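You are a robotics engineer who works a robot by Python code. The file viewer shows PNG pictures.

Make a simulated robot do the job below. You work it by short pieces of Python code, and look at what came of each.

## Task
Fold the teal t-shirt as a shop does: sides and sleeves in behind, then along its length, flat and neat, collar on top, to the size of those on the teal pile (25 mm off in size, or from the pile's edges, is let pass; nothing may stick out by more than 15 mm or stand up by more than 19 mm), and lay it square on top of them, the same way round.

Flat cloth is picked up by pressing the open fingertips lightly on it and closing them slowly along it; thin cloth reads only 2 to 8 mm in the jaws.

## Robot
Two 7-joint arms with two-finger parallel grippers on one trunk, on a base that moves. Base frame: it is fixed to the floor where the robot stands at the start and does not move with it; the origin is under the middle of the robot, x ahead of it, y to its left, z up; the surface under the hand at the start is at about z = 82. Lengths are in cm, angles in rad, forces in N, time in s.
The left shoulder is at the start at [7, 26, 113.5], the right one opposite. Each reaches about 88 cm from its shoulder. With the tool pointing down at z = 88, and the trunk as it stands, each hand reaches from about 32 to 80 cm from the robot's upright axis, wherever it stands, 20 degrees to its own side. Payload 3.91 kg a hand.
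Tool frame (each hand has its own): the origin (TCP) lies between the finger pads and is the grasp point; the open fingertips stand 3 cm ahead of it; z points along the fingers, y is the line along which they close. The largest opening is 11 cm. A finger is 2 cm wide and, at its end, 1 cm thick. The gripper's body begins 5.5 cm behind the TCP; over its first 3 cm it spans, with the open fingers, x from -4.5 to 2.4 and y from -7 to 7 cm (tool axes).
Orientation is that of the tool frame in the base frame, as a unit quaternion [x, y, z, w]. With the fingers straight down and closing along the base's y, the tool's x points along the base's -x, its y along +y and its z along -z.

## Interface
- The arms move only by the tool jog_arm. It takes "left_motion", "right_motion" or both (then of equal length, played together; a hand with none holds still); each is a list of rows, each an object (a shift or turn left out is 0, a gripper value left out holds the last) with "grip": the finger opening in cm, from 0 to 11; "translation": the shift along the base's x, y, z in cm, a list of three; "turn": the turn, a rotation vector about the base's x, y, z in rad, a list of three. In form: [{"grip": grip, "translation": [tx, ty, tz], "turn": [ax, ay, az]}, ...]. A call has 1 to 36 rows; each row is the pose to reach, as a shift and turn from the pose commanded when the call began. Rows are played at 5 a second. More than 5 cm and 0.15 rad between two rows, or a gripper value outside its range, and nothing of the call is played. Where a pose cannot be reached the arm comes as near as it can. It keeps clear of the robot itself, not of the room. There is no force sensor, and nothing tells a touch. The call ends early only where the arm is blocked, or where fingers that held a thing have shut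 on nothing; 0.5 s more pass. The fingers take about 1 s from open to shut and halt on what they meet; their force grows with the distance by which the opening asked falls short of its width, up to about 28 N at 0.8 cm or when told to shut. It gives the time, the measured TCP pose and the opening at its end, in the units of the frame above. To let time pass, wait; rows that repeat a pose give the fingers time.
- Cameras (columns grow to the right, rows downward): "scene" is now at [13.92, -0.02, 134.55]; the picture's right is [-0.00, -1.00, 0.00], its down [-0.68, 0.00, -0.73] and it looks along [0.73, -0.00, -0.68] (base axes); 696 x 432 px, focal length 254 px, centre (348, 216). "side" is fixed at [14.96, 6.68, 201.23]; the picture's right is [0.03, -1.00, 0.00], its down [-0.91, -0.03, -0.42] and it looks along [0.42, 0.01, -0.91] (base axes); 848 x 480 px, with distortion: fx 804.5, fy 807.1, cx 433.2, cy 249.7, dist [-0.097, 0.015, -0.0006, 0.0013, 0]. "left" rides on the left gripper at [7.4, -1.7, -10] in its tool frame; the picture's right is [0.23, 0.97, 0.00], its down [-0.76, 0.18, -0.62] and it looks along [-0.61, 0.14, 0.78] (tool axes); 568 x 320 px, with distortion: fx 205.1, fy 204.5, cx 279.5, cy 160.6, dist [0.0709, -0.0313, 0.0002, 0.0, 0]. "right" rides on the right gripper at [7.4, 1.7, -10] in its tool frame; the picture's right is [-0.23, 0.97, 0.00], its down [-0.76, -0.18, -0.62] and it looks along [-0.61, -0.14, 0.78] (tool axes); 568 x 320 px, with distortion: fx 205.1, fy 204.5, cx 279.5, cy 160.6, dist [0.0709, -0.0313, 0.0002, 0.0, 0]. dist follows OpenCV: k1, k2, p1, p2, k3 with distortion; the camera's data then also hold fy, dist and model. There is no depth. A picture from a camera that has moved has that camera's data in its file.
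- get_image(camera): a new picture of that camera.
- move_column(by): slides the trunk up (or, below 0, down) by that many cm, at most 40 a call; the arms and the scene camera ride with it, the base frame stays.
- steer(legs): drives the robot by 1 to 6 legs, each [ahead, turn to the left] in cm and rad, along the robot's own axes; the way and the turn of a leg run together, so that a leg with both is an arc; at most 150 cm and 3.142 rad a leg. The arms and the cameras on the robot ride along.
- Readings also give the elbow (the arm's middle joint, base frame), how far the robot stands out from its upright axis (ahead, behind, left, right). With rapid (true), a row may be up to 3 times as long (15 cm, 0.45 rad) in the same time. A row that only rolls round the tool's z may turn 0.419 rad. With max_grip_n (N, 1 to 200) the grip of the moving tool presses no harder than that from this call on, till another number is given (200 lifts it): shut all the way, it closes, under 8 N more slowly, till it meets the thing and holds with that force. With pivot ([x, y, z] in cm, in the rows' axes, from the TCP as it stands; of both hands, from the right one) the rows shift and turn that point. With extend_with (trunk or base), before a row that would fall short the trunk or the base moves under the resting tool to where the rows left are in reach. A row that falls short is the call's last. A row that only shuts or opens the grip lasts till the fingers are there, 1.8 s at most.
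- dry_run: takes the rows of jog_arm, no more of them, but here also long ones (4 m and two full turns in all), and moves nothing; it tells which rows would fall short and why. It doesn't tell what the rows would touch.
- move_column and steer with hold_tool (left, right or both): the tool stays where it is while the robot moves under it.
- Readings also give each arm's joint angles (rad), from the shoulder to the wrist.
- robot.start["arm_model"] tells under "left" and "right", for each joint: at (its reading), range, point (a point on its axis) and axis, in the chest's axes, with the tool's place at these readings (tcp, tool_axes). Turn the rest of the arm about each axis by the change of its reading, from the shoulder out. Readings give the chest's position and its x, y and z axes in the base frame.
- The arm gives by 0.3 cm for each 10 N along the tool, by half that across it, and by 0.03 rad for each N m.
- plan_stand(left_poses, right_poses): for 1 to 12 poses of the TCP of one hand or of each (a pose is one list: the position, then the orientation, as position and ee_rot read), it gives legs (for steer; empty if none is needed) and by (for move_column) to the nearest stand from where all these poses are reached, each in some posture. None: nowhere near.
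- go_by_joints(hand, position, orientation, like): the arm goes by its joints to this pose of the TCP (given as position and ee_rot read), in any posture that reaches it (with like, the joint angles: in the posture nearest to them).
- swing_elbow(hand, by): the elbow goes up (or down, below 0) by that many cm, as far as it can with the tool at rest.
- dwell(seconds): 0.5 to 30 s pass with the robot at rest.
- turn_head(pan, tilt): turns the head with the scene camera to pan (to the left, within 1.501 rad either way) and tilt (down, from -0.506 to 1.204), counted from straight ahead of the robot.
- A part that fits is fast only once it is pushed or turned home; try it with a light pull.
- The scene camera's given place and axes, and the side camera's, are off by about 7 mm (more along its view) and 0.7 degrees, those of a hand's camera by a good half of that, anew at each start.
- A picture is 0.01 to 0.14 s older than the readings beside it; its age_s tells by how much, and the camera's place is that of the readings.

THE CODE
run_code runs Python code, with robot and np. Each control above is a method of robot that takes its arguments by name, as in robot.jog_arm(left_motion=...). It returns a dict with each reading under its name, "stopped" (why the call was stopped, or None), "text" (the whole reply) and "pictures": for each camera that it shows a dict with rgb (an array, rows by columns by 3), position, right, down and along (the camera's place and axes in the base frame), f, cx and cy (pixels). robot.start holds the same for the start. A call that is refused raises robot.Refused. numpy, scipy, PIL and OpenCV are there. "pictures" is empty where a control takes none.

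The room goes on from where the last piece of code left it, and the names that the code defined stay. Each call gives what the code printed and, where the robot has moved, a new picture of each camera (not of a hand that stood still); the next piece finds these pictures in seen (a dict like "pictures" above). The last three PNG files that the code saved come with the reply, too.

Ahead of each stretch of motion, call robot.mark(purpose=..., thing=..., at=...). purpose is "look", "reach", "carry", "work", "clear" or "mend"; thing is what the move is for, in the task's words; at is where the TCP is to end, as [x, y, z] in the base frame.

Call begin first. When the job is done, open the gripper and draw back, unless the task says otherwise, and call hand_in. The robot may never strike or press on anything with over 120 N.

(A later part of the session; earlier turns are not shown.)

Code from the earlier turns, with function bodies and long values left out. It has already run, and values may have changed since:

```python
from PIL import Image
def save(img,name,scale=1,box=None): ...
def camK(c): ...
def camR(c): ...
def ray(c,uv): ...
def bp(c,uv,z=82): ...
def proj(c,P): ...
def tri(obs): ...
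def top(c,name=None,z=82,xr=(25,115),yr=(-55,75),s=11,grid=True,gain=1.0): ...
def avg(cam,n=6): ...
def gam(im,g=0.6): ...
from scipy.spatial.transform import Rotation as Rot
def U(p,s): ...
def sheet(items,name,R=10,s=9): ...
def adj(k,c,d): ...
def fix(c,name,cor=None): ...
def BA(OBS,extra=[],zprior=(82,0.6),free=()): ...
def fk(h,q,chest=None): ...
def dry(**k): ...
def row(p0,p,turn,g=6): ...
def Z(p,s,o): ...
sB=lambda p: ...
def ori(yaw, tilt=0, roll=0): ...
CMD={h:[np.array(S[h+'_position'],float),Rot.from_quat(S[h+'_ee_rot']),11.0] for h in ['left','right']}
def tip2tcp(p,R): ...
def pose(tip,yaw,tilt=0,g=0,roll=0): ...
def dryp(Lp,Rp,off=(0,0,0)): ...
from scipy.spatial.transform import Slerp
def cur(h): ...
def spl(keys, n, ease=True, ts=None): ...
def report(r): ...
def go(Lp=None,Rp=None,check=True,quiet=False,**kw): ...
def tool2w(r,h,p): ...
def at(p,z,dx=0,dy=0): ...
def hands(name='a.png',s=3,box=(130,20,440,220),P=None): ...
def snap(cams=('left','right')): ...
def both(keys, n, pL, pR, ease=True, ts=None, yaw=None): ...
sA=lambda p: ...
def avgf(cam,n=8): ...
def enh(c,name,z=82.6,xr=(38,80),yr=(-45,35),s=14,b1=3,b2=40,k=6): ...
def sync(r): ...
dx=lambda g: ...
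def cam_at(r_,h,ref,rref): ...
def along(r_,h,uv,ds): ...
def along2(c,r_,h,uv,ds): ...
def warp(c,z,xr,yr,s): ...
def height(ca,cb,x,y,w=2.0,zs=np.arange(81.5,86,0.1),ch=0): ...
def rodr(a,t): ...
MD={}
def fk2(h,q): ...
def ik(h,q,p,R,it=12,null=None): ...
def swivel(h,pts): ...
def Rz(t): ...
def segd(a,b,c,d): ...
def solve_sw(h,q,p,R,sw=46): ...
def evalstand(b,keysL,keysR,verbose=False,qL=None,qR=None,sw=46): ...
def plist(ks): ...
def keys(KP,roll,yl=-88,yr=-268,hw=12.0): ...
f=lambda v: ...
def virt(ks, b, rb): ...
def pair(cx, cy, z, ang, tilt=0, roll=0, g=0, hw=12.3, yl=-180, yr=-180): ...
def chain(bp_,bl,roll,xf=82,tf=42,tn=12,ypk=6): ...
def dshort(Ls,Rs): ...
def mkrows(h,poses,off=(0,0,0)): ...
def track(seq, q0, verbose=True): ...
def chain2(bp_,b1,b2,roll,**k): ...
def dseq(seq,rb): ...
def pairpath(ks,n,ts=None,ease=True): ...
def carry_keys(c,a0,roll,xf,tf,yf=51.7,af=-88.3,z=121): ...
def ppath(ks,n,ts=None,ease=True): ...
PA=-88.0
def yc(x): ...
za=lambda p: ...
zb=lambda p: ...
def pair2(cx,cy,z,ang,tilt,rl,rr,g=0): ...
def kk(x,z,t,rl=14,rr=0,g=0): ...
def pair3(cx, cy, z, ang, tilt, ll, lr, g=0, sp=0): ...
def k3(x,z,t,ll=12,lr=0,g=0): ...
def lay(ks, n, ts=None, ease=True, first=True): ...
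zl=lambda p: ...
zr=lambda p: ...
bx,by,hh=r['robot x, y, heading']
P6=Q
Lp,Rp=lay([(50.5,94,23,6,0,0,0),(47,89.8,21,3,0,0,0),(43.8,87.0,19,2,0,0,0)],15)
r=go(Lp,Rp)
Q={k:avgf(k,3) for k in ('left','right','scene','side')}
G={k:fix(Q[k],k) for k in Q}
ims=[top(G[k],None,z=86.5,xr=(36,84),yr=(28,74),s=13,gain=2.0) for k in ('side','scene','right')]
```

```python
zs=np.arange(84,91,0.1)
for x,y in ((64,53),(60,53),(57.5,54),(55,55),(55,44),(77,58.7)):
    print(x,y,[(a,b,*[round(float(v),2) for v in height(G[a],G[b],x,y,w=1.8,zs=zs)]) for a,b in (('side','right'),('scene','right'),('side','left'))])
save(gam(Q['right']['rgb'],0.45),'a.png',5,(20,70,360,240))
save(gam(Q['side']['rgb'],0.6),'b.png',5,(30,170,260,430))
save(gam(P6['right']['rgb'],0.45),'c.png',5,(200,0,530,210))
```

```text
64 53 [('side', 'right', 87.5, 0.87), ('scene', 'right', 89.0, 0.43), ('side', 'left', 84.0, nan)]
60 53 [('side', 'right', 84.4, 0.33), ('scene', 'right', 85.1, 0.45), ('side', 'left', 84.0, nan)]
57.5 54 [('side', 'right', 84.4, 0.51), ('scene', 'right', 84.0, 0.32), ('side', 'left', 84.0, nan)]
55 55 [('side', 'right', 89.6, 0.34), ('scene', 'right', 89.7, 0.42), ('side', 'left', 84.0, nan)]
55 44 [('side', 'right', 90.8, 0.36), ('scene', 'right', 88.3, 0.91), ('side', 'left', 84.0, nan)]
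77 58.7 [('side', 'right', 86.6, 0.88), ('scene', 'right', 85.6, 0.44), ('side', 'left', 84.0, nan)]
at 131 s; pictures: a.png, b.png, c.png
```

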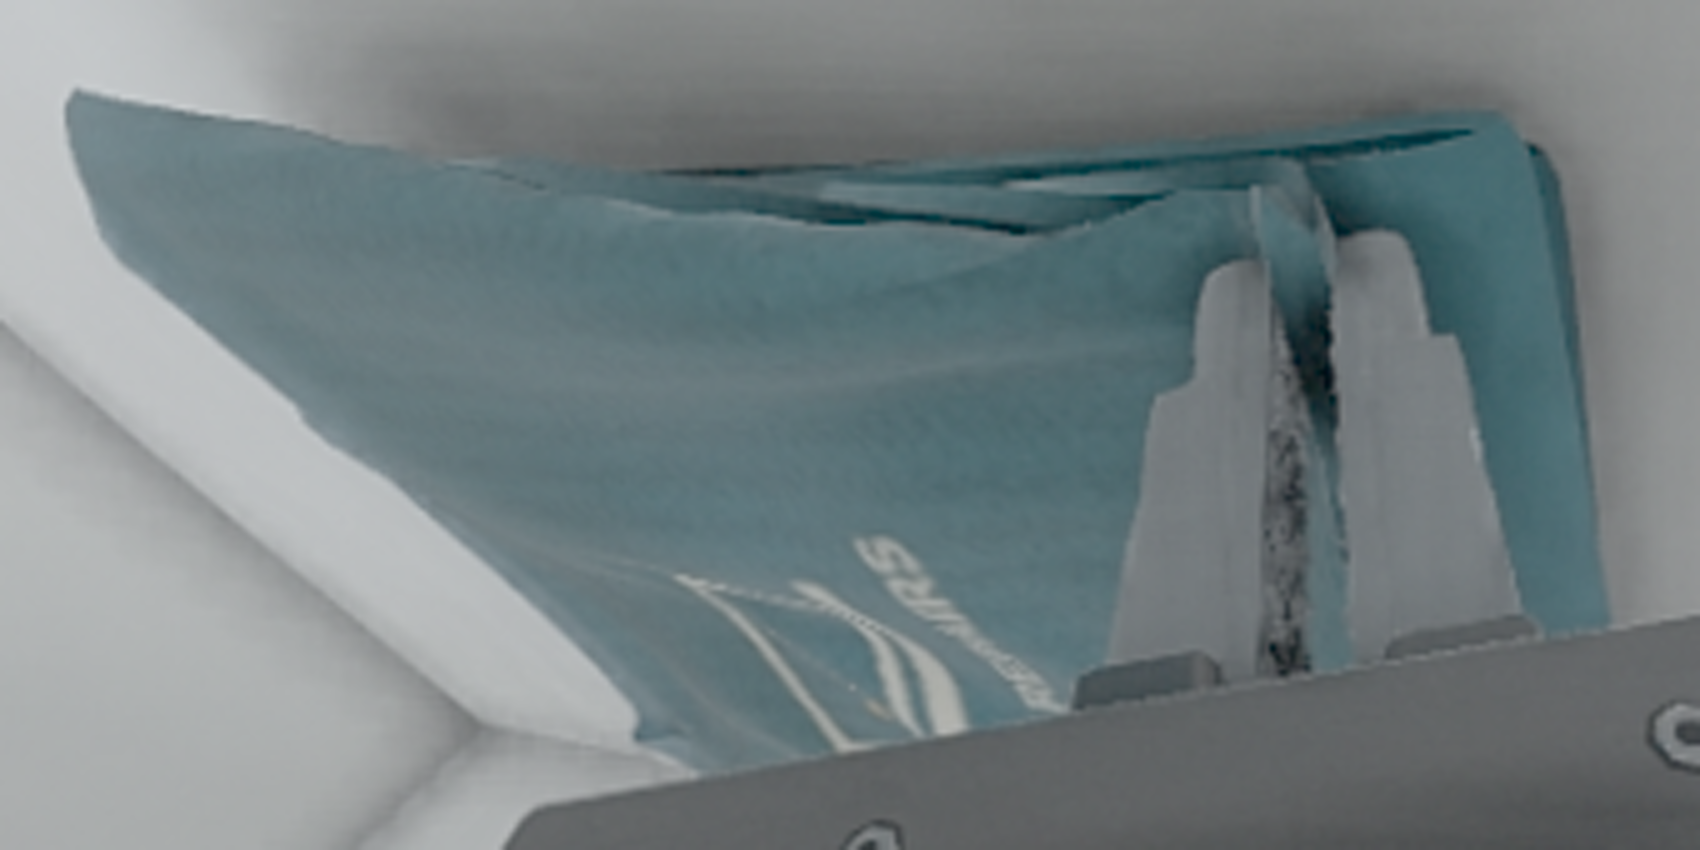

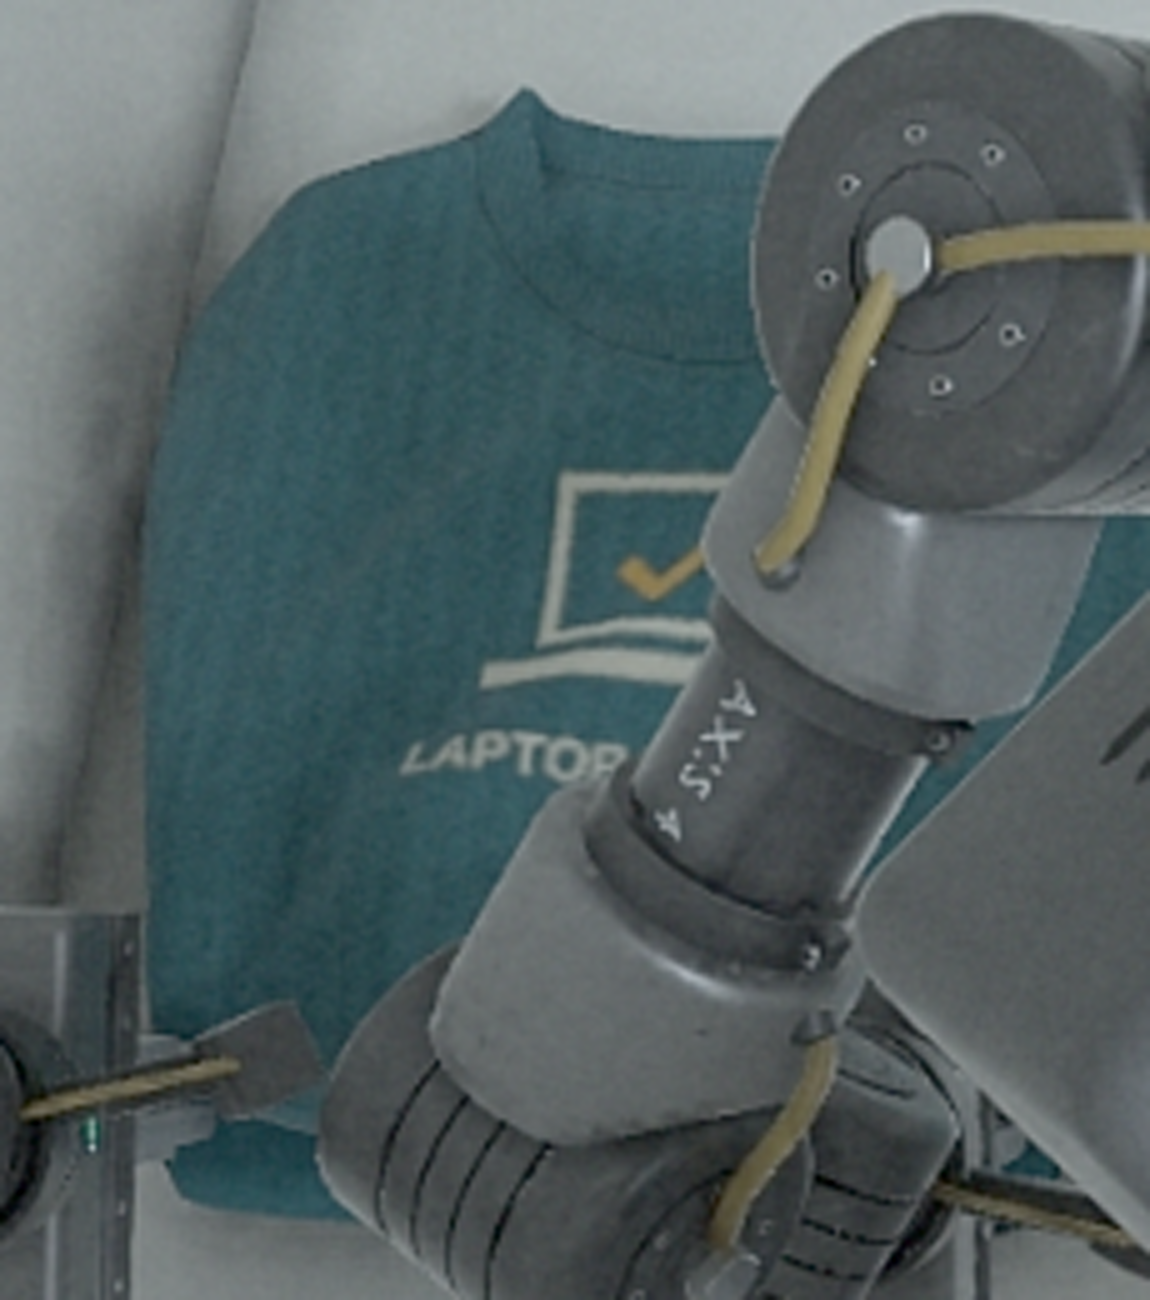

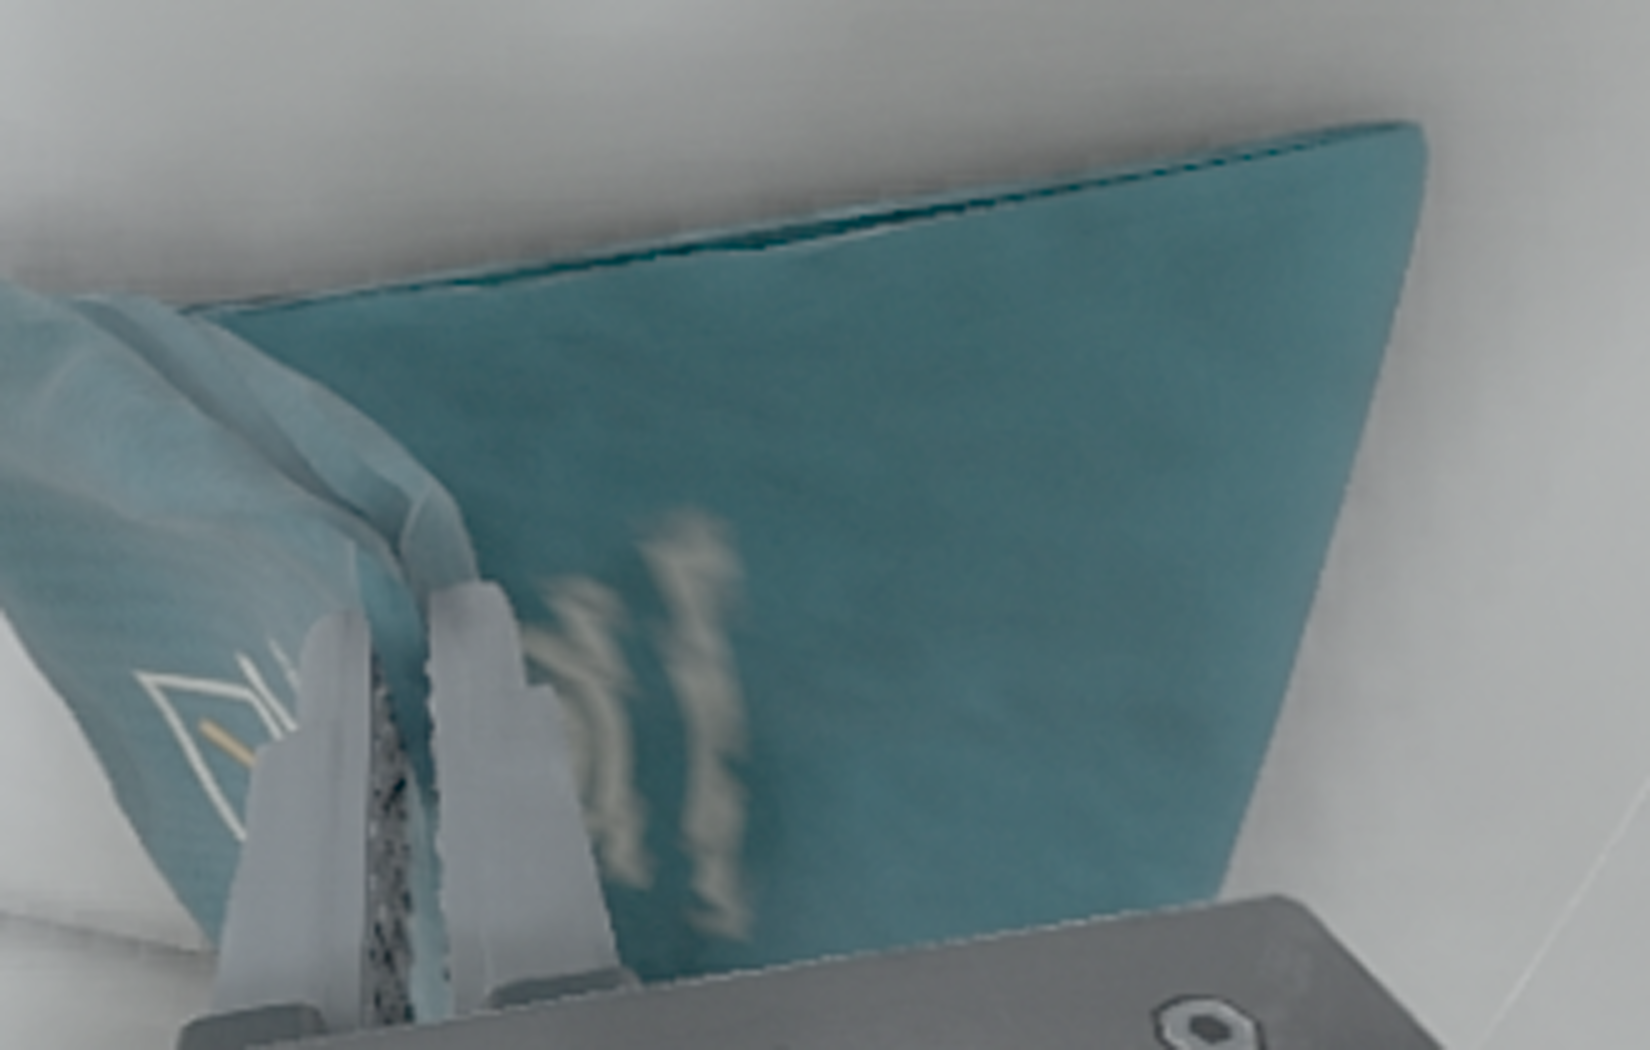

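```python
def arc(b,d,t):
    x,y,h,dz=b; h0=np.radians(h)
    if abs(t)<1e-6: return (x+d*np.cos(h0),y+d*np.sin(h0),h,dz)
    return (x+d/t*(np.sin(h0+t)-np.sin(h0)),y-d/t*(np.cos(h0+t)-np.cos(h0)),h+np.degrees(t),dz)
def stand(r): x,y,h=r['robot x, y, heading']; return (x,y,np.degrees(h),0)
b0=stand(r)
def P3_(k): return pair3(*k)
up=[(47,50.5,93,PA,20,4,0),(53,50.6,104,PA,22,6,0),(58,50,115,PA,22,6,0),(60,49,122,PA+5,20,5,0),(60,48,122,-55,20,0,0),(60,47,122,-25,20,0,0),(60,46,121.5,1.4,22,0,0)]
dn=[(45,116,25),(40,113.5,25),(30,110,25),(20,103,25),(10,94,25),(3,87,22),(-0.5,84.2,20),(-3,88,5)]
for XC in (60,62):
  for d,t,i in ((-11,-0.6,2),(-11,-0.75,3),(-8,-0.7,3),(-8,-0.85,3),(-11,-0.85,3),(-6,-0.8,3)):
    b1=arc(b0,d,t); D=[(XC,y,z,1.4,tl_,0,0) for y,z,tl_ in dn]
    seq=[(*P3_(k),b0) for k in up+D[:i+1]]+[(*P3_(k),b1) for k in D[i:]]
    print(XC,d,t,i,np.round(b1,1),dseq(seq,r))
print(track([(*P3_(k),(b0[0],b0[1],b0[2],26)) for k in up],r,False))
```

```text
60 -11 -0.6 2 [10.5 -3.3 18.   0. ] left: row 10, 11, 14, 15, 16 (row 10: joint 2, 5 at its end; short by 4.5 cm and 0.0 
60 -11 -0.75 3 [10.2 -2.6  9.4  0. ] left: row 10, 11, 12, 14, 15, 16 (row 10: joint 2, 5 at its end; short by 4.5 cm and 0.0 
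60 -8 -0.7 3 [12.8 -1.2 12.3  0. ] left: row 10, 11, 12, 14, 15, 16 (row 10: joint 2, 5 at its end; short by 4.5 cm and 0.0 
60 -8 -0.85 3 [12.5 -0.7  3.7  0. ] left: row 10, 11, 12, 15 (row 10: joint 2, 5 at its end; short by 4.5 cm and 0.0 
60 -11 -0.85 3 [10.  -2.1  3.7  0. ] left: row 10, 11, 12, 15 (row 10: joint 2, 5 at its end; short by 4.5 cm and 0.0  | right: row 12 (row 12: joint 2 at its end; short by 1.2 cm and 0.017 
60 -6 -0.8 3 [14.3  0.1  6.5  0. ] left: row 10, 11, 12, 14, 15, 16 (row 10: joint 2, 5 at its end; short by 4.5 cm and 0.0 
62 -11 -0.6 2 [10.5 -3.3 18.   0. ] left: row 10, 11, 14, 15, 16 (row 10: joint 2, 5 at its end; short by 5.7 cm and 0.0 
62 -11 -0.75 3 [10.2 -2.6  9.4  0. ] left: row 10, 11, 12, 14, 15, 16 (row 10: joint 2, 5 at its end; short by 5.7 cm and 0.0 
62 -8 -0.7 3 [12.8 -1.2 12.3  0. ] left: row 10, 11, 12, 14, 15, 16 (row 10: joint 2, 5 at its end; short by 5.7 cm and 0.0 
62 -8 -0.85 3 [12.5 -0.7  3.7  0. ] left: row 10, 11, 12, 15 (row 10: joint 2, 5 at its end; short by 5.7 cm and 0.0 
62 -11 -0.85 3 [10.  -2.1  3.7  0. ] left: row 10, 11, 12, 15 (row 10: joint 2, 5 at its end; short by 5.7 cm and 0.0  | right: row 12, 13 (row 12: joint 2, 3 at its end; short by 2.3 cm and 0.035 
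62 -6 -0.8 3 [14.3  0.1  6.5  0. ] left: row 10, 11, 12, 14, 15, 16 (row 10: joint 2, 5 at its end; short by 5.7 cm and 0.0 
67.41762367687906
at 131 s; pictures: scene, side
```

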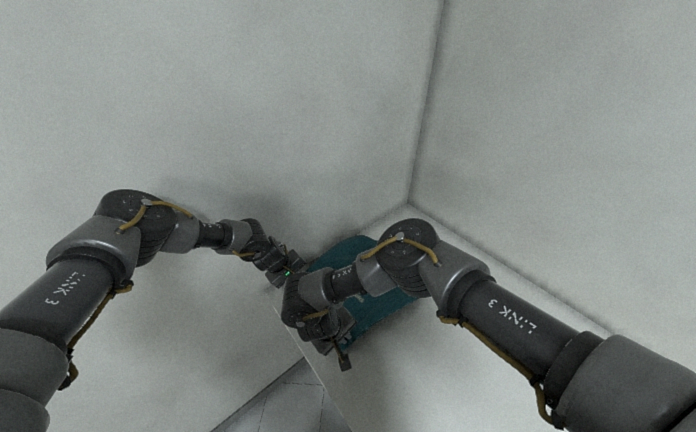

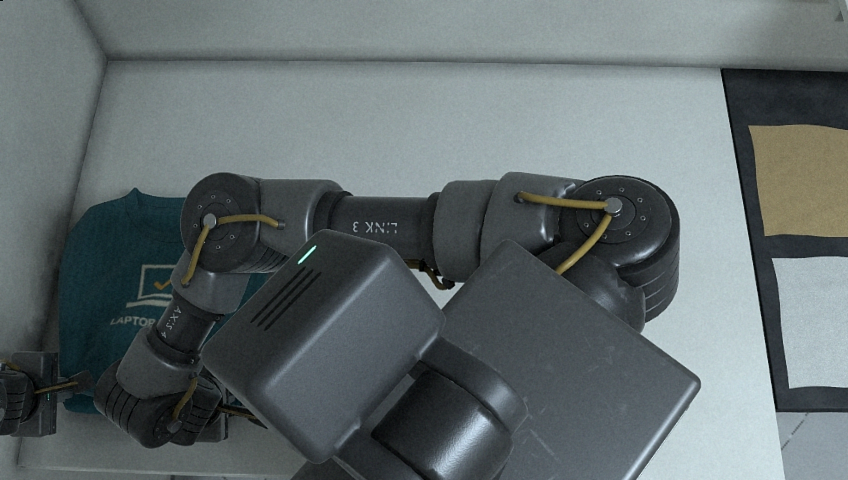

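```python
P8={c:avgf(c,4) for c in ['scene','side','left','right']}
for c in P8: P8[c]['rgb']=np.clip(P8[c]['rgb'],0,255).astype(np.uint8)
save(P8['side']['rgb'],'a.png',1.5)
save(P8['scene']['rgb'],'b.png',1.8)
hands('c.png',s=1.5,box=(0,0,568,320),P=P8)
```

```text
at 131 s; pictures: a.png, b.png, c.png
```

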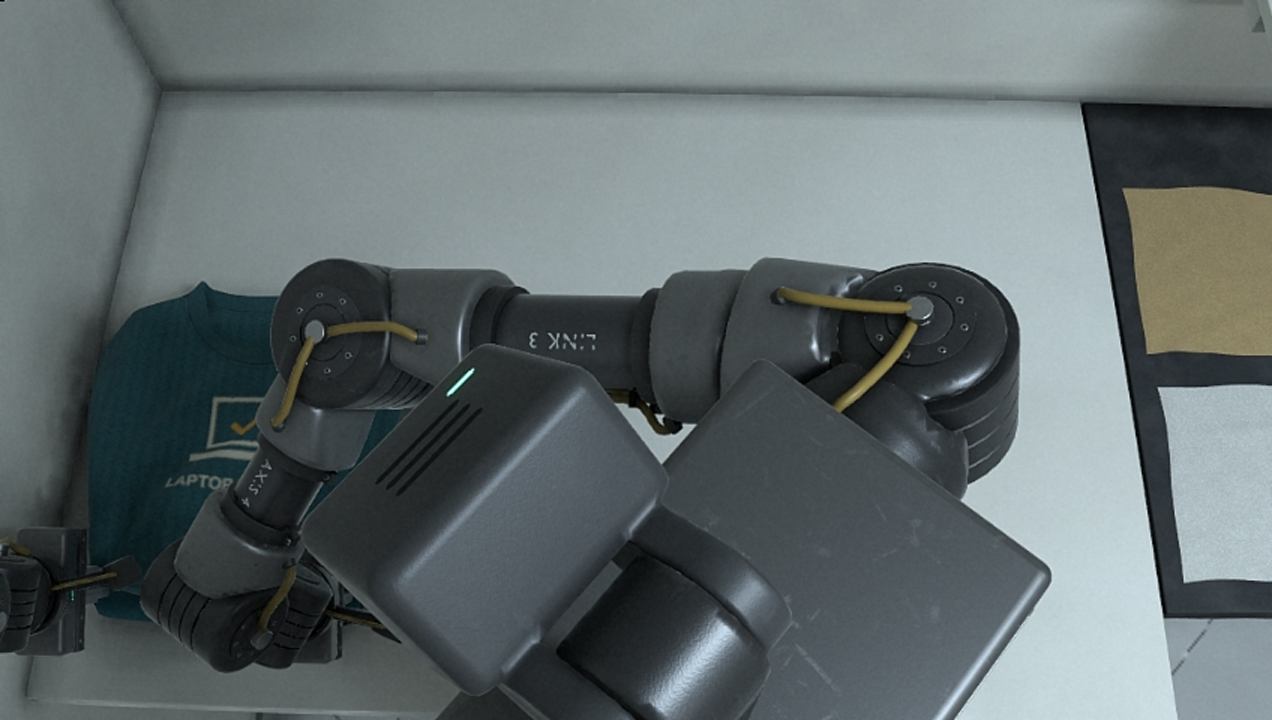

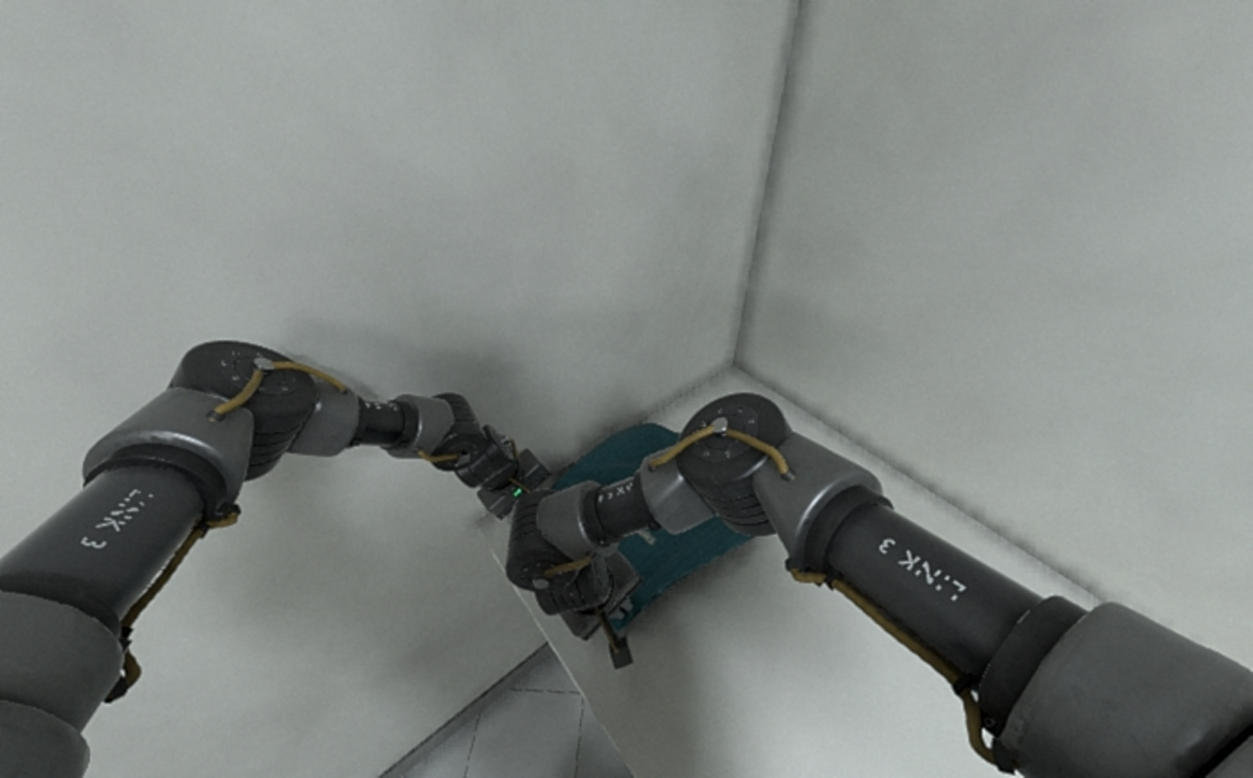

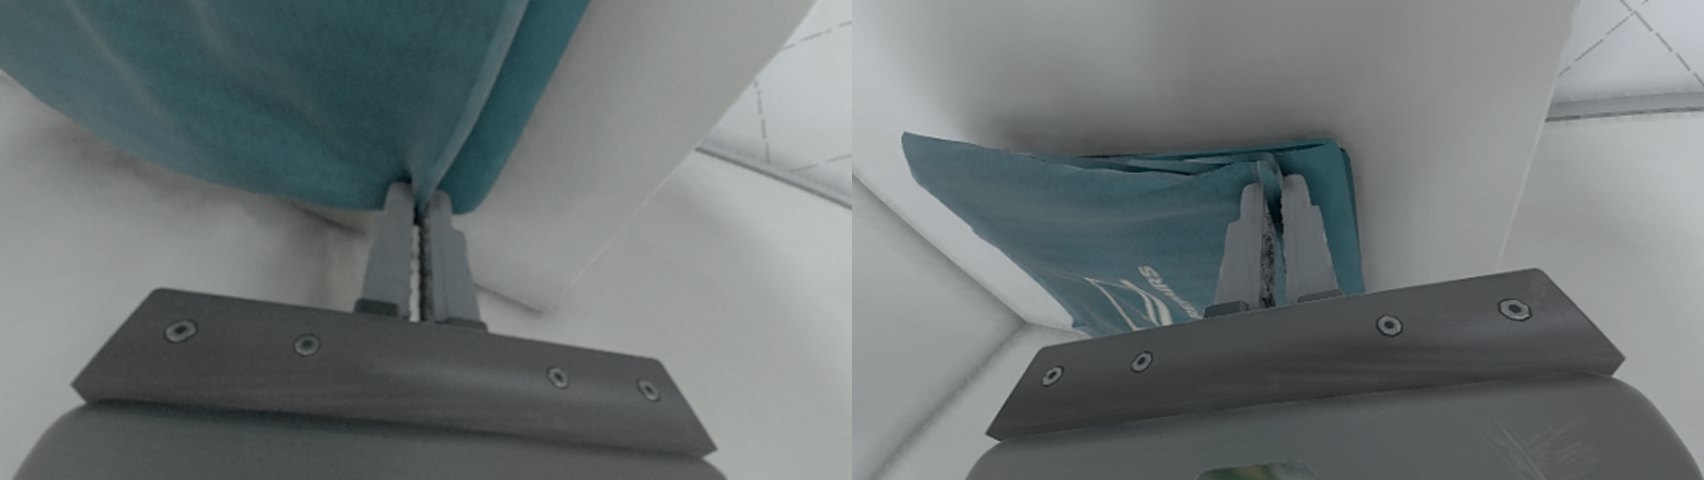

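```python
import time
def trk(seq,q0,sub=4):
    q={h:np.array(q0[h+'_joint angles']) for h in ['left','right']}
    last={h:(fk2(h,q[h])[0][7],Rot.from_matrix(fk2(h,q[h])[2])) for h in q}; E=[];M=[];wall=0;out=[]
    for kl,kr,b in seq:
        Rb=Rz(b[2]); o=np.array([b[0],b[1],113.45+b[3]]); es=[];W={}
        for h,k in (('left',kl),('right',kr)):
            if k is None: continue
            p=Rb.inv().apply(k[0]-o); R=Rb.inv()*k[1]; sl=Slerp([0,1],Rot.concatenate([last[h][1],R]))
            for t in np.linspace(1/sub,1,sub): q[h],e,pts=ik(h,q[h],last[h][0]+(p-last[h][0])*t,sl(t).as_matrix())
            last[h]=(p,R); W[h]=Rb.apply(pts)+o; es.append(e)
            if h=='left': wall=max(wall,W[h][3,1]+8,W[h][4,1]+6.5,W[h][5,1]+6.5)
        E.append(max(es)); out.append(({h:q[h].copy() for h in q},W))
    return np.array(E),wall,out
for h in MD: print(h,MD[h][4].T, '\n',MD[h][0])
up=[pair3(47,50.5,93,-88,12,2,0),pair3(53,50.6,104,-88,5,0,0),pair3(57,50,115,-80,0,0,0),pair3(58,48,122,-50,0,0,0),pair3(57,45,122,-15,0,0,0)]
down=[(57,38,118,-3,0),(57.5,31,112,0,0),(58,15,97.5,0,3),(58,4,88.5,0,8),(58,-3,84.3,0,10)]
b0=stand(r)[:3]+(26,)
t0=time.time()
res=[]
for bx in (10,14,18,22):
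  for by in (-10,-4,2):
    for hd in (10,20,30,40):
        B=(bx,by,hd,26)
        seq=[(a,b,b0) for a,b in up]+[(*pair3(*k,0,0),B) for k in down]
        E,w,_=trk(seq,r,3); res.append((E.max(),B,E.round(1)))
res.sort(key=lambda a:a[0])
for a in res[:12]: print(a)
print(time.time()-t0)
```

```text
left [[-1.15 -0.4  -2.57  0.03 -1.47 -2.01 -9.  ]
 [ 2.97  2.57  2.57  2.51  1.47  2.01  9.  ]] 
 [[ 6.98 18.78  0.01]
 [ 6.98 26.01  0.01]
 [14.92 29.58  7.29]
 [35.31 35.59 23.41]
 [52.26 19.86 19.74]
 [56.74 22.31 13.91]
 [56.74 22.31  8.41]
 [56.74 22.31 -5.09]]
right [[-1.15 -0.4  -2.57  0.03 -1.47 -2.01 -9.  ]
 [ 2.97  2.57  2.57  2.51  1.47  2.01  9.  ]] 
 [[  6.98 -18.78   0.01]
 [  6.98 -26.02   0.01]
 [ 10.8  -29.96   9.94]
 [ 21.58 -36.72  33.38]
 [ 30.12 -16.58  25.04]
 [ 35.67 -14.86  19.91]
 [ 35.68 -14.85  14.41]
 [ 35.71 -14.84   0.91]]
(np.float64(3.973839894971254), (22, -10, 40, 26), array([0. , 0. , 0. , 0. , 0. , 4. , 0. , 0. , 0. , 3.7]))
(np.float64(5.228255747476795), (18, -10, 40, 26), array([0. , 0. , 0. , 0. , 0. , 5.2, 0. , 0. , 0. , 3.8]))
(np.float64(5.931336350076225), (22, -4, 30, 26), array([0. , 0. , 0. , 0. , 0. , 5.2, 0. , 0. , 2.3, 5.9]))
(np.float64(6.025472034126683), (22, 2, 20, 26), array([0. , 0. , 0. , 0. , 0. , 6. , 6. , 0. , 2.2, 5.8]))
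(np.float64(6.1785452470134885), (14, -10, 40, 26), array([0. , 0. , 0. , 0. , 0. , 5.7, 3.1, 0. , 2.5, 6.2]))
(np.float64(6.357356660484015), (18, -4, 30, 26), array([0. , 0. , 0. , 0. , 0. , 4.7, 0.1, 0. , 2.5, 6.4]))
(np.float64(6.372488248482979), (18, 2, 20, 26), array([0. , 0. , 0. , 0. , 0. , 6. , 1.3, 0. , 2.4, 6.4]))
(np.float64(6.538215764693256), (18, 2, 30, 26), array([0. , 0. , 0. , 0. , 0. , 0.5, 0. , 0. , 5. , 6.5]))
(np.float64(6.609261291102402), (22, -4, 40, 26), array([0. , 0. , 0. , 0. , 0. , 0. , 0. , 0. , 4.8, 6.6]))
(np.float64(6.617055071695585), (14, -4, 30, 26), array([0. , 0. , 0. , 0. , 0. , 5.8, 1.5, 0. , 2.6, 6.6]))
(np.float64(6.763659739803978), (18, -4, 40, 26), array([0. , 0. , 0. , 0. , 0. , 0. , 0. , 0. , 5. , 6.8]))
(np.float64(6.89603075263278), (14, -4, 40, 26), array([0. , 0. , 0. , 0. , 0. , 3. , 0. , 0. , 5.1, 6.9]))
4.107567071914673
at 131 s; pictures: none, as the robot has not moved
```

```python
def downkeys(th,F):
    a=np.array([np.cos(np.radians(th)),np.sin(np.radians(th))]); ang=th-90
    return [(*(np.array(F)+s*a),z,ang,t) for s,z,t in [(40,118,0),(34,112,0),(28,106.5,0),(22,101,0),(16,96,2),(10,91,5),(5,87.3,8),(0,84.3,8)]]
t0=time.time()
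for th,F in [(90,(58,-3)),(80,(61,-3)),(75,(63,-3)),(70,(65,-3))]:
    dk=downkeys(th,F)
    up=[pair3(47,50.5,93,-88,12,2,0),pair3(53,50.6,104,-88,5,0,0),pair3(57,50,115,-80,0,0,0),pair3((57+dk[0][0])/2,46,122,-50,0,0,0)]
    seq=[(a,b,b0) for a,b in up]+[(*pair3(*k,0,0),b0) for k in dk]
    E,w,_=trk(seq,r,3); print(th,'present stand',E.round(1),round(w))
    nb=int(np.argmax(E>0.3))-1-len(up)
    res=[]
    for d in (0,-6,-12,-18,-24):
        for t in (-0.2,-0.35,-0.5,-0.65,-0.8):
            B=arc(b0,d,t)
            for n in range(max(nb-1,0),nb+1):
                seq=[(a,b,b0) for a,b in up]+[(*pair3(*k,0,0),b0) for k in dk[:n+1]]+[(*pair3(*k,0,0),B) for k in dk[n:]]
                E,w,_=trk(seq,r,2); res.append((E.max().round(1),d,t,n,np.round(B,0),E[4:].round(1)))
    res.sort(key=lambda a:a[0])
    for a in res[:4]: print('   ',a)
print(time.time()-t0)
```

```text
90 present stand [ 0.   0.   0.   0.   0.   0.   0.   1.2  5.4  9.   9.3 10.4] 69
    (np.float64(4.2), -6, -0.5, 2, array([15., -1., 24., 26.]), array([0. , 0. , 0. , 0. , 0. , 0. , 0. , 1.9, 4.2]))
    (np.float64(4.5), -6, -0.5, 1, array([15., -1., 24., 26.]), array([0. , 0. , 4.5, 0. , 0. , 0. , 0. , 1.9, 4.2]))
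    (np.float64(5.3), -12, -0.35, 1, array([11., -5., 32., 26.]), array([0. , 0. , 5.3, 0. , 0. , 0. , 0. , 3.9, 5. ]))
    (np.float64(5.5), -6, -0.65, 2, array([14., -0., 15., 26.]), array([0. , 0. , 0. , 5.5, 0. , 0. , 0. , 0. , 2.5]))
80 present stand [ 0.   0.   0.   0.   0.   0.   0.   2.7  6.   8.9  9.1 10.3] 69
    (np.float64(2.4), 0, -0.65, 2, array([19.,  3., 15., 26.]), array([0. , 0. , 0. , 0. , 0. , 0. , 0. , 0. , 2.4]))
    (np.float64(4.2), -6, -0.5, 2, array([15., -1., 24., 26.]), array([0. , 0. , 0. , 0. , 0. , 0. , 0. , 1.9, 4.2]))
    (np.float64(5.1), -12, -0.35, 2, array([11., -5., 32., 26.]), array([0. , 0. , 0. , 2.3, 0. , 0. , 0. , 3.4, 5.1]))
    (np.float64(5.5), -6, -0.35, 2, array([15., -1., 32., 26.]), array([0. , 0. , 0. , 0. , 0. , 0. , 2.1, 5.5, 0. ]))
75 present stand [0.  0.  0.  0.  1.1 1.  2.1 4.1 6.7 9.1 9.4 9.9] 69
70 present stand [ 0.   0.   0.   0.9  6.   6.2  7.3  9.1 11.7 14.4  9.4  9.5] 69
8.274239301681519
at 131 s; pictures: none, as the robot has not moved
```

```python
def downkeys(th,F,te=0):
    a=np.array([np.cos(np.radians(th)),np.sin(np.radians(th))]); ang=th-90
    return [(*(np.array(F)+s*a),z,ang,t*te) for s,z,t in [(42,119,0),(36,113.5,0),(30,108,0),(26,104.5,0),(22,101,0),(16,96,.2),(10,91,.5),(5,87.3,1),(0,84.3,1)]]
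for th,F in [(90,(59,-2)),(82,(61,-2))]:
    dk=downkeys(th,F)
    up=[pair3(47,50.5,93,-88,12,2,0),pair3(53,50.6,104,-88,5,0,0),pair3(57,50,115,-80,0,0,0),pair3((57+dk[0][0])/2,47,122,-50,0,0,0)]
    res=[]
    for d in (0,-3,-6):
        for t in (-0.6,-0.7,-0.8,-0.9):
            B=arc(b0,d,t)
            for n in (2,3):
                seq=[(a,b,b0) for a,b in up]+[(*pair3(*k,0,0),b0) for k in dk[:n+1]]+[(*pair3(*k,0,0),B) for k in dk[n:]]
                E,w,_=trk(seq,r,3); res.append((E.max().round(1),d,t,n,np.round(B,0),E[4:].round(1),seq))
    res.sort(key=lambda a:a[0])
    for a in res[:5]:
        print(th,'   ',a[:6]); print('        ',dseq([(l,r_,b[:3]+(0,)) for l,r_,b in a[6]],r))
```

```text
90     (np.float64(0.0), -3, -0.6, 3, array([17.,  1., 18., 26.]), array([0., 0., 0., 0., 0., 0., 0., 0., 0., 0.]))
         left: row 14 (row 14: the arm would meet the robot's body; short by 1.9 cm and 0.0 
90     (np.float64(0.6), 0, -0.7, 3, array([19.,  3., 12., 26.]), array([0. , 0. , 0. , 0. , 0.6, 0. , 0. , 0. , 0. , 0. ]))
         left: row 14 (row 14: the arm would meet the robot's body; short by 1.0 cm and 0.0 
90     (np.float64(0.7), 0, -0.6, 2, array([19.,  3., 18., 26.]), array([0. , 0. , 0. , 0. , 0. , 0. , 0. , 0. , 0. , 0.7]))
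         left: row 14 (row 14: the arm would meet the robot's body; short by 3.9 cm and 0.0 
90     (np.float64(0.7), 0, -0.6, 3, array([19.,  3., 18., 26.]), array([0. , 0. , 0. , 0. , 0. , 0. , 0. , 0. , 0. , 0.7]))
         left: row 14 (row 14: the arm would meet the robot's body; short by 3.9 cm and 0.0 
90     (np.float64(2.4), -6, -0.6, 3, array([15., -0., 18., 26.]), array([0. , 0. , 0. , 0. , 2.4, 0. , 0. , 0. , 0. , 0. ]))
         right: row 9 (row 9: joint 2 at its end; short by 0.4 cm and 0.0 
82     (np.float64(0.0), 0, -0.6, 2, array([19.,  3., 18., 26.]), array([0., 0., 0., 0., 0., 0., 0., 0., 0., 0.]))
         left: row 14 (row 14: the arm would meet the robot's body; short by 1.9 cm and 0.0 
82     (np.float64(0.0), 0, -0.6, 3, array([19.,  3., 18., 26.]), array([0., 0., 0., 0., 0., 0., 0., 0., 0., 0.]))
         left: row 14 (row 14: the arm would meet the robot's body; short by 1.9 cm and 0.0 
82     (np.float64(0.0), -3, -0.6, 3, array([17.,  1., 18., 26.]), array([0., 0., 0., 0., 0., 0., 0., 0., 0., 0.]))
         every row is in reach
82     (np.float64(2.0), 0, -0.7, 3, array([19.,  3., 12., 26.]), array([0., 0., 0., 0., 2., 0., 0., 0., 0., 0.]))
         every row is in reach
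82     (np.float64(3.7), -6, -0.6, 3, array([15., -0., 18., 26.]), array([0. , 0. , 0. , 0. , 3.7, 0. , 0. , 0. , 0. , 0. ]))
         right: row 9 (row 9: joint 2, 3 at its end; short by 1.4 cm and 0.017
at 131 s; pictures: scene, side
```

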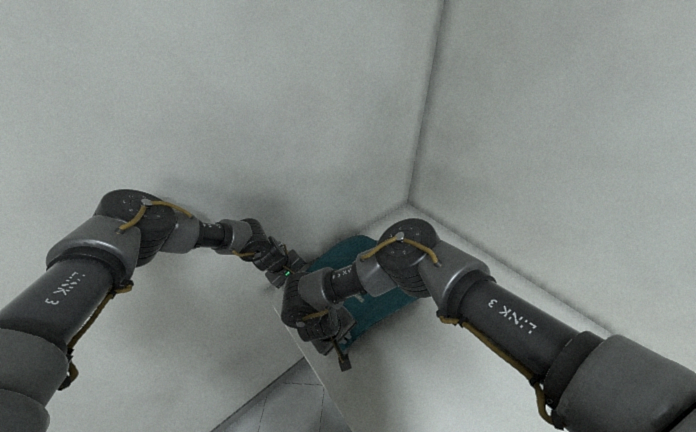

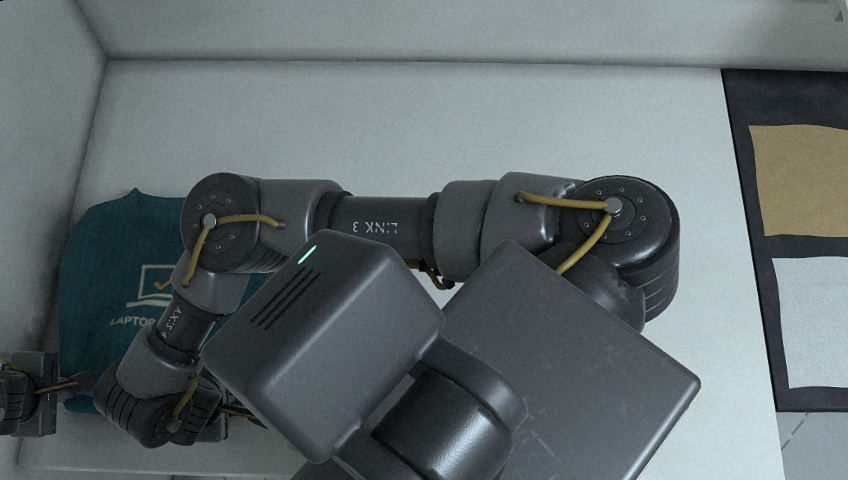

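```python
TH=82; F=np.array([61.,-2.]); dk=downkeys(TH,F)
up=[pair3(47,50.5,93,-88,12,2,0),pair3(53,50.6,104,-88,5,0,0),pair3(57,50,115,-80,0,0,0),pair3(62,47,122,-50,0,0,0),pair3(65.5,43,122,-14,0,0,0),pair3(*dk[0],0,0)]
c=np.array([(CMD['left'][0]+CMD['right'][0])/2]+[(p[0][0]+p[1][0])/2 for p in up])
ts=np.r_[0,np.cumsum(np.linalg.norm(np.diff(c,axis=0),axis=1)+np.array([0,0,2,9,11,2]))]
Lp=spl([cur('left')]+[p[0] for p in up],30,True,ts); Rp=spl([cur('right')]+[p[1] for p in up],30,True,ts)
E,w,o=trk([(a,b,b0) for a,b in zip(Lp,Rp)],r,2); print(E.max(),w,[round(x[1]['left'][3,1]) for x in o])
robot.mark(purpose='mend',thing='teal t-shirt: take it back to the table to fold it anew',at=[61,-2,87])
r=go(Lp,Rp)
```

```text
0.01993820448958957 69.23970847295843 [59, 58, 58, 58, 57, 56, 56, 54, 53, 52, 50, 49, 47, 46, 46, 46, 46, 46, 47, 47, 48, 48, 48, 48, 48, 48, 48, 48, 47, 47]
t 137.1 stopped None
left tcp [ 54.73  41.23 121.99] tip [ 54.72  41.24 118.99] err [-0.01 -0.06 -0.01] rot [ 0.12  0.11 -0.26] g 0.48 q [1.997, -0.169, -1.944, 1.368, -1.216, 0.497, -1.08] elbow [31.1, 45.8, 153.5]
right tcp [ 78.94  37.88 121.97] tip [ 78.93  37.89 118.97] err [-0.01 -0.01 -0.03] rot [0.12 0.11 0.09] g 0.58 q [2.023, 0.293, -2.313, 1.225, -1.14, 0.604, 0.384] elbow [72.0, 14.3, 153.6]
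base [19.38, 2.96, 0.914] chest [19.4, 3.06, 139.3] out [70.0, 28.0, 33.0, 43.0]
at 137 s; pictures: scene, right, left, side
```

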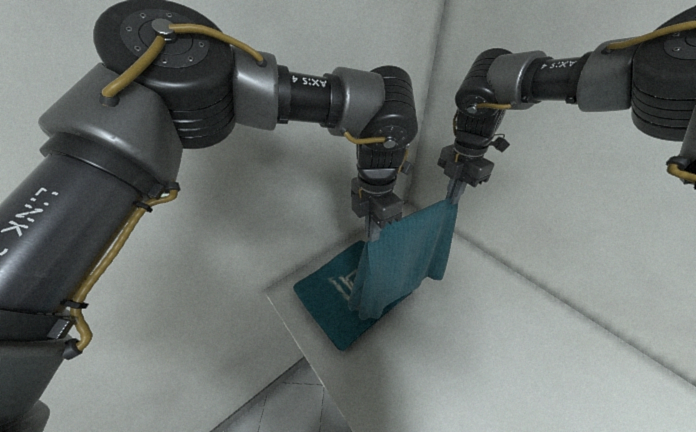

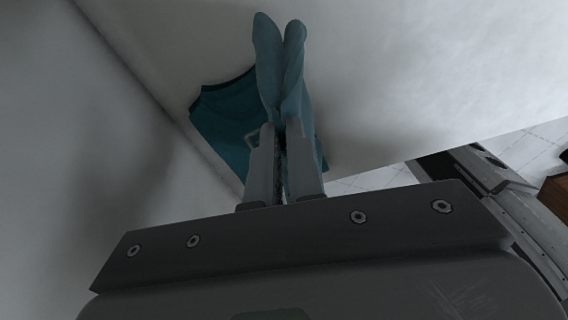

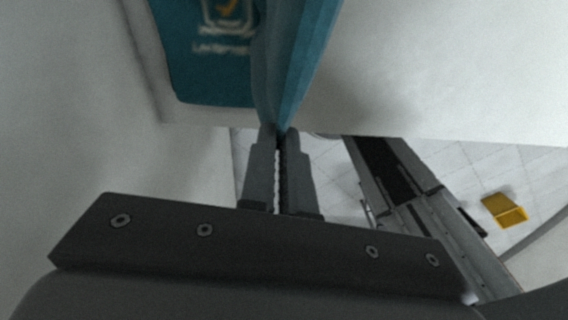

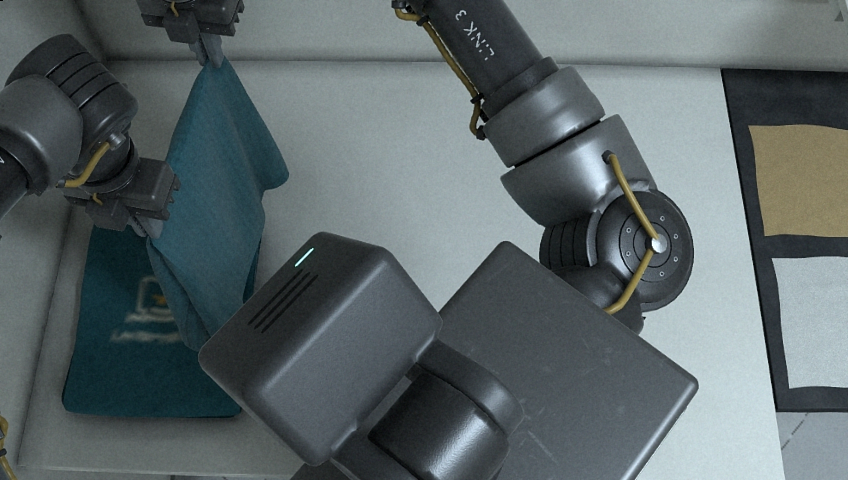

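```python
P9={c:avgf(c,6) for c in ['scene','side','left','right']}
for c in P9: P9[c]['rgb']=np.clip(P9[c]['rgb'],0,255).astype(np.uint8)
save(gam(P9['scene']['rgb']),'a.png',5,(280,170,480,360))
save(gam(P9['side']['rgb']),'b.png',2.6,(40,30,340,430))
hands('c.png',s=3,box=(160,0,400,220),P=P9)
```

```text
at 139 s; pictures: a.png, b.png, c.png
```

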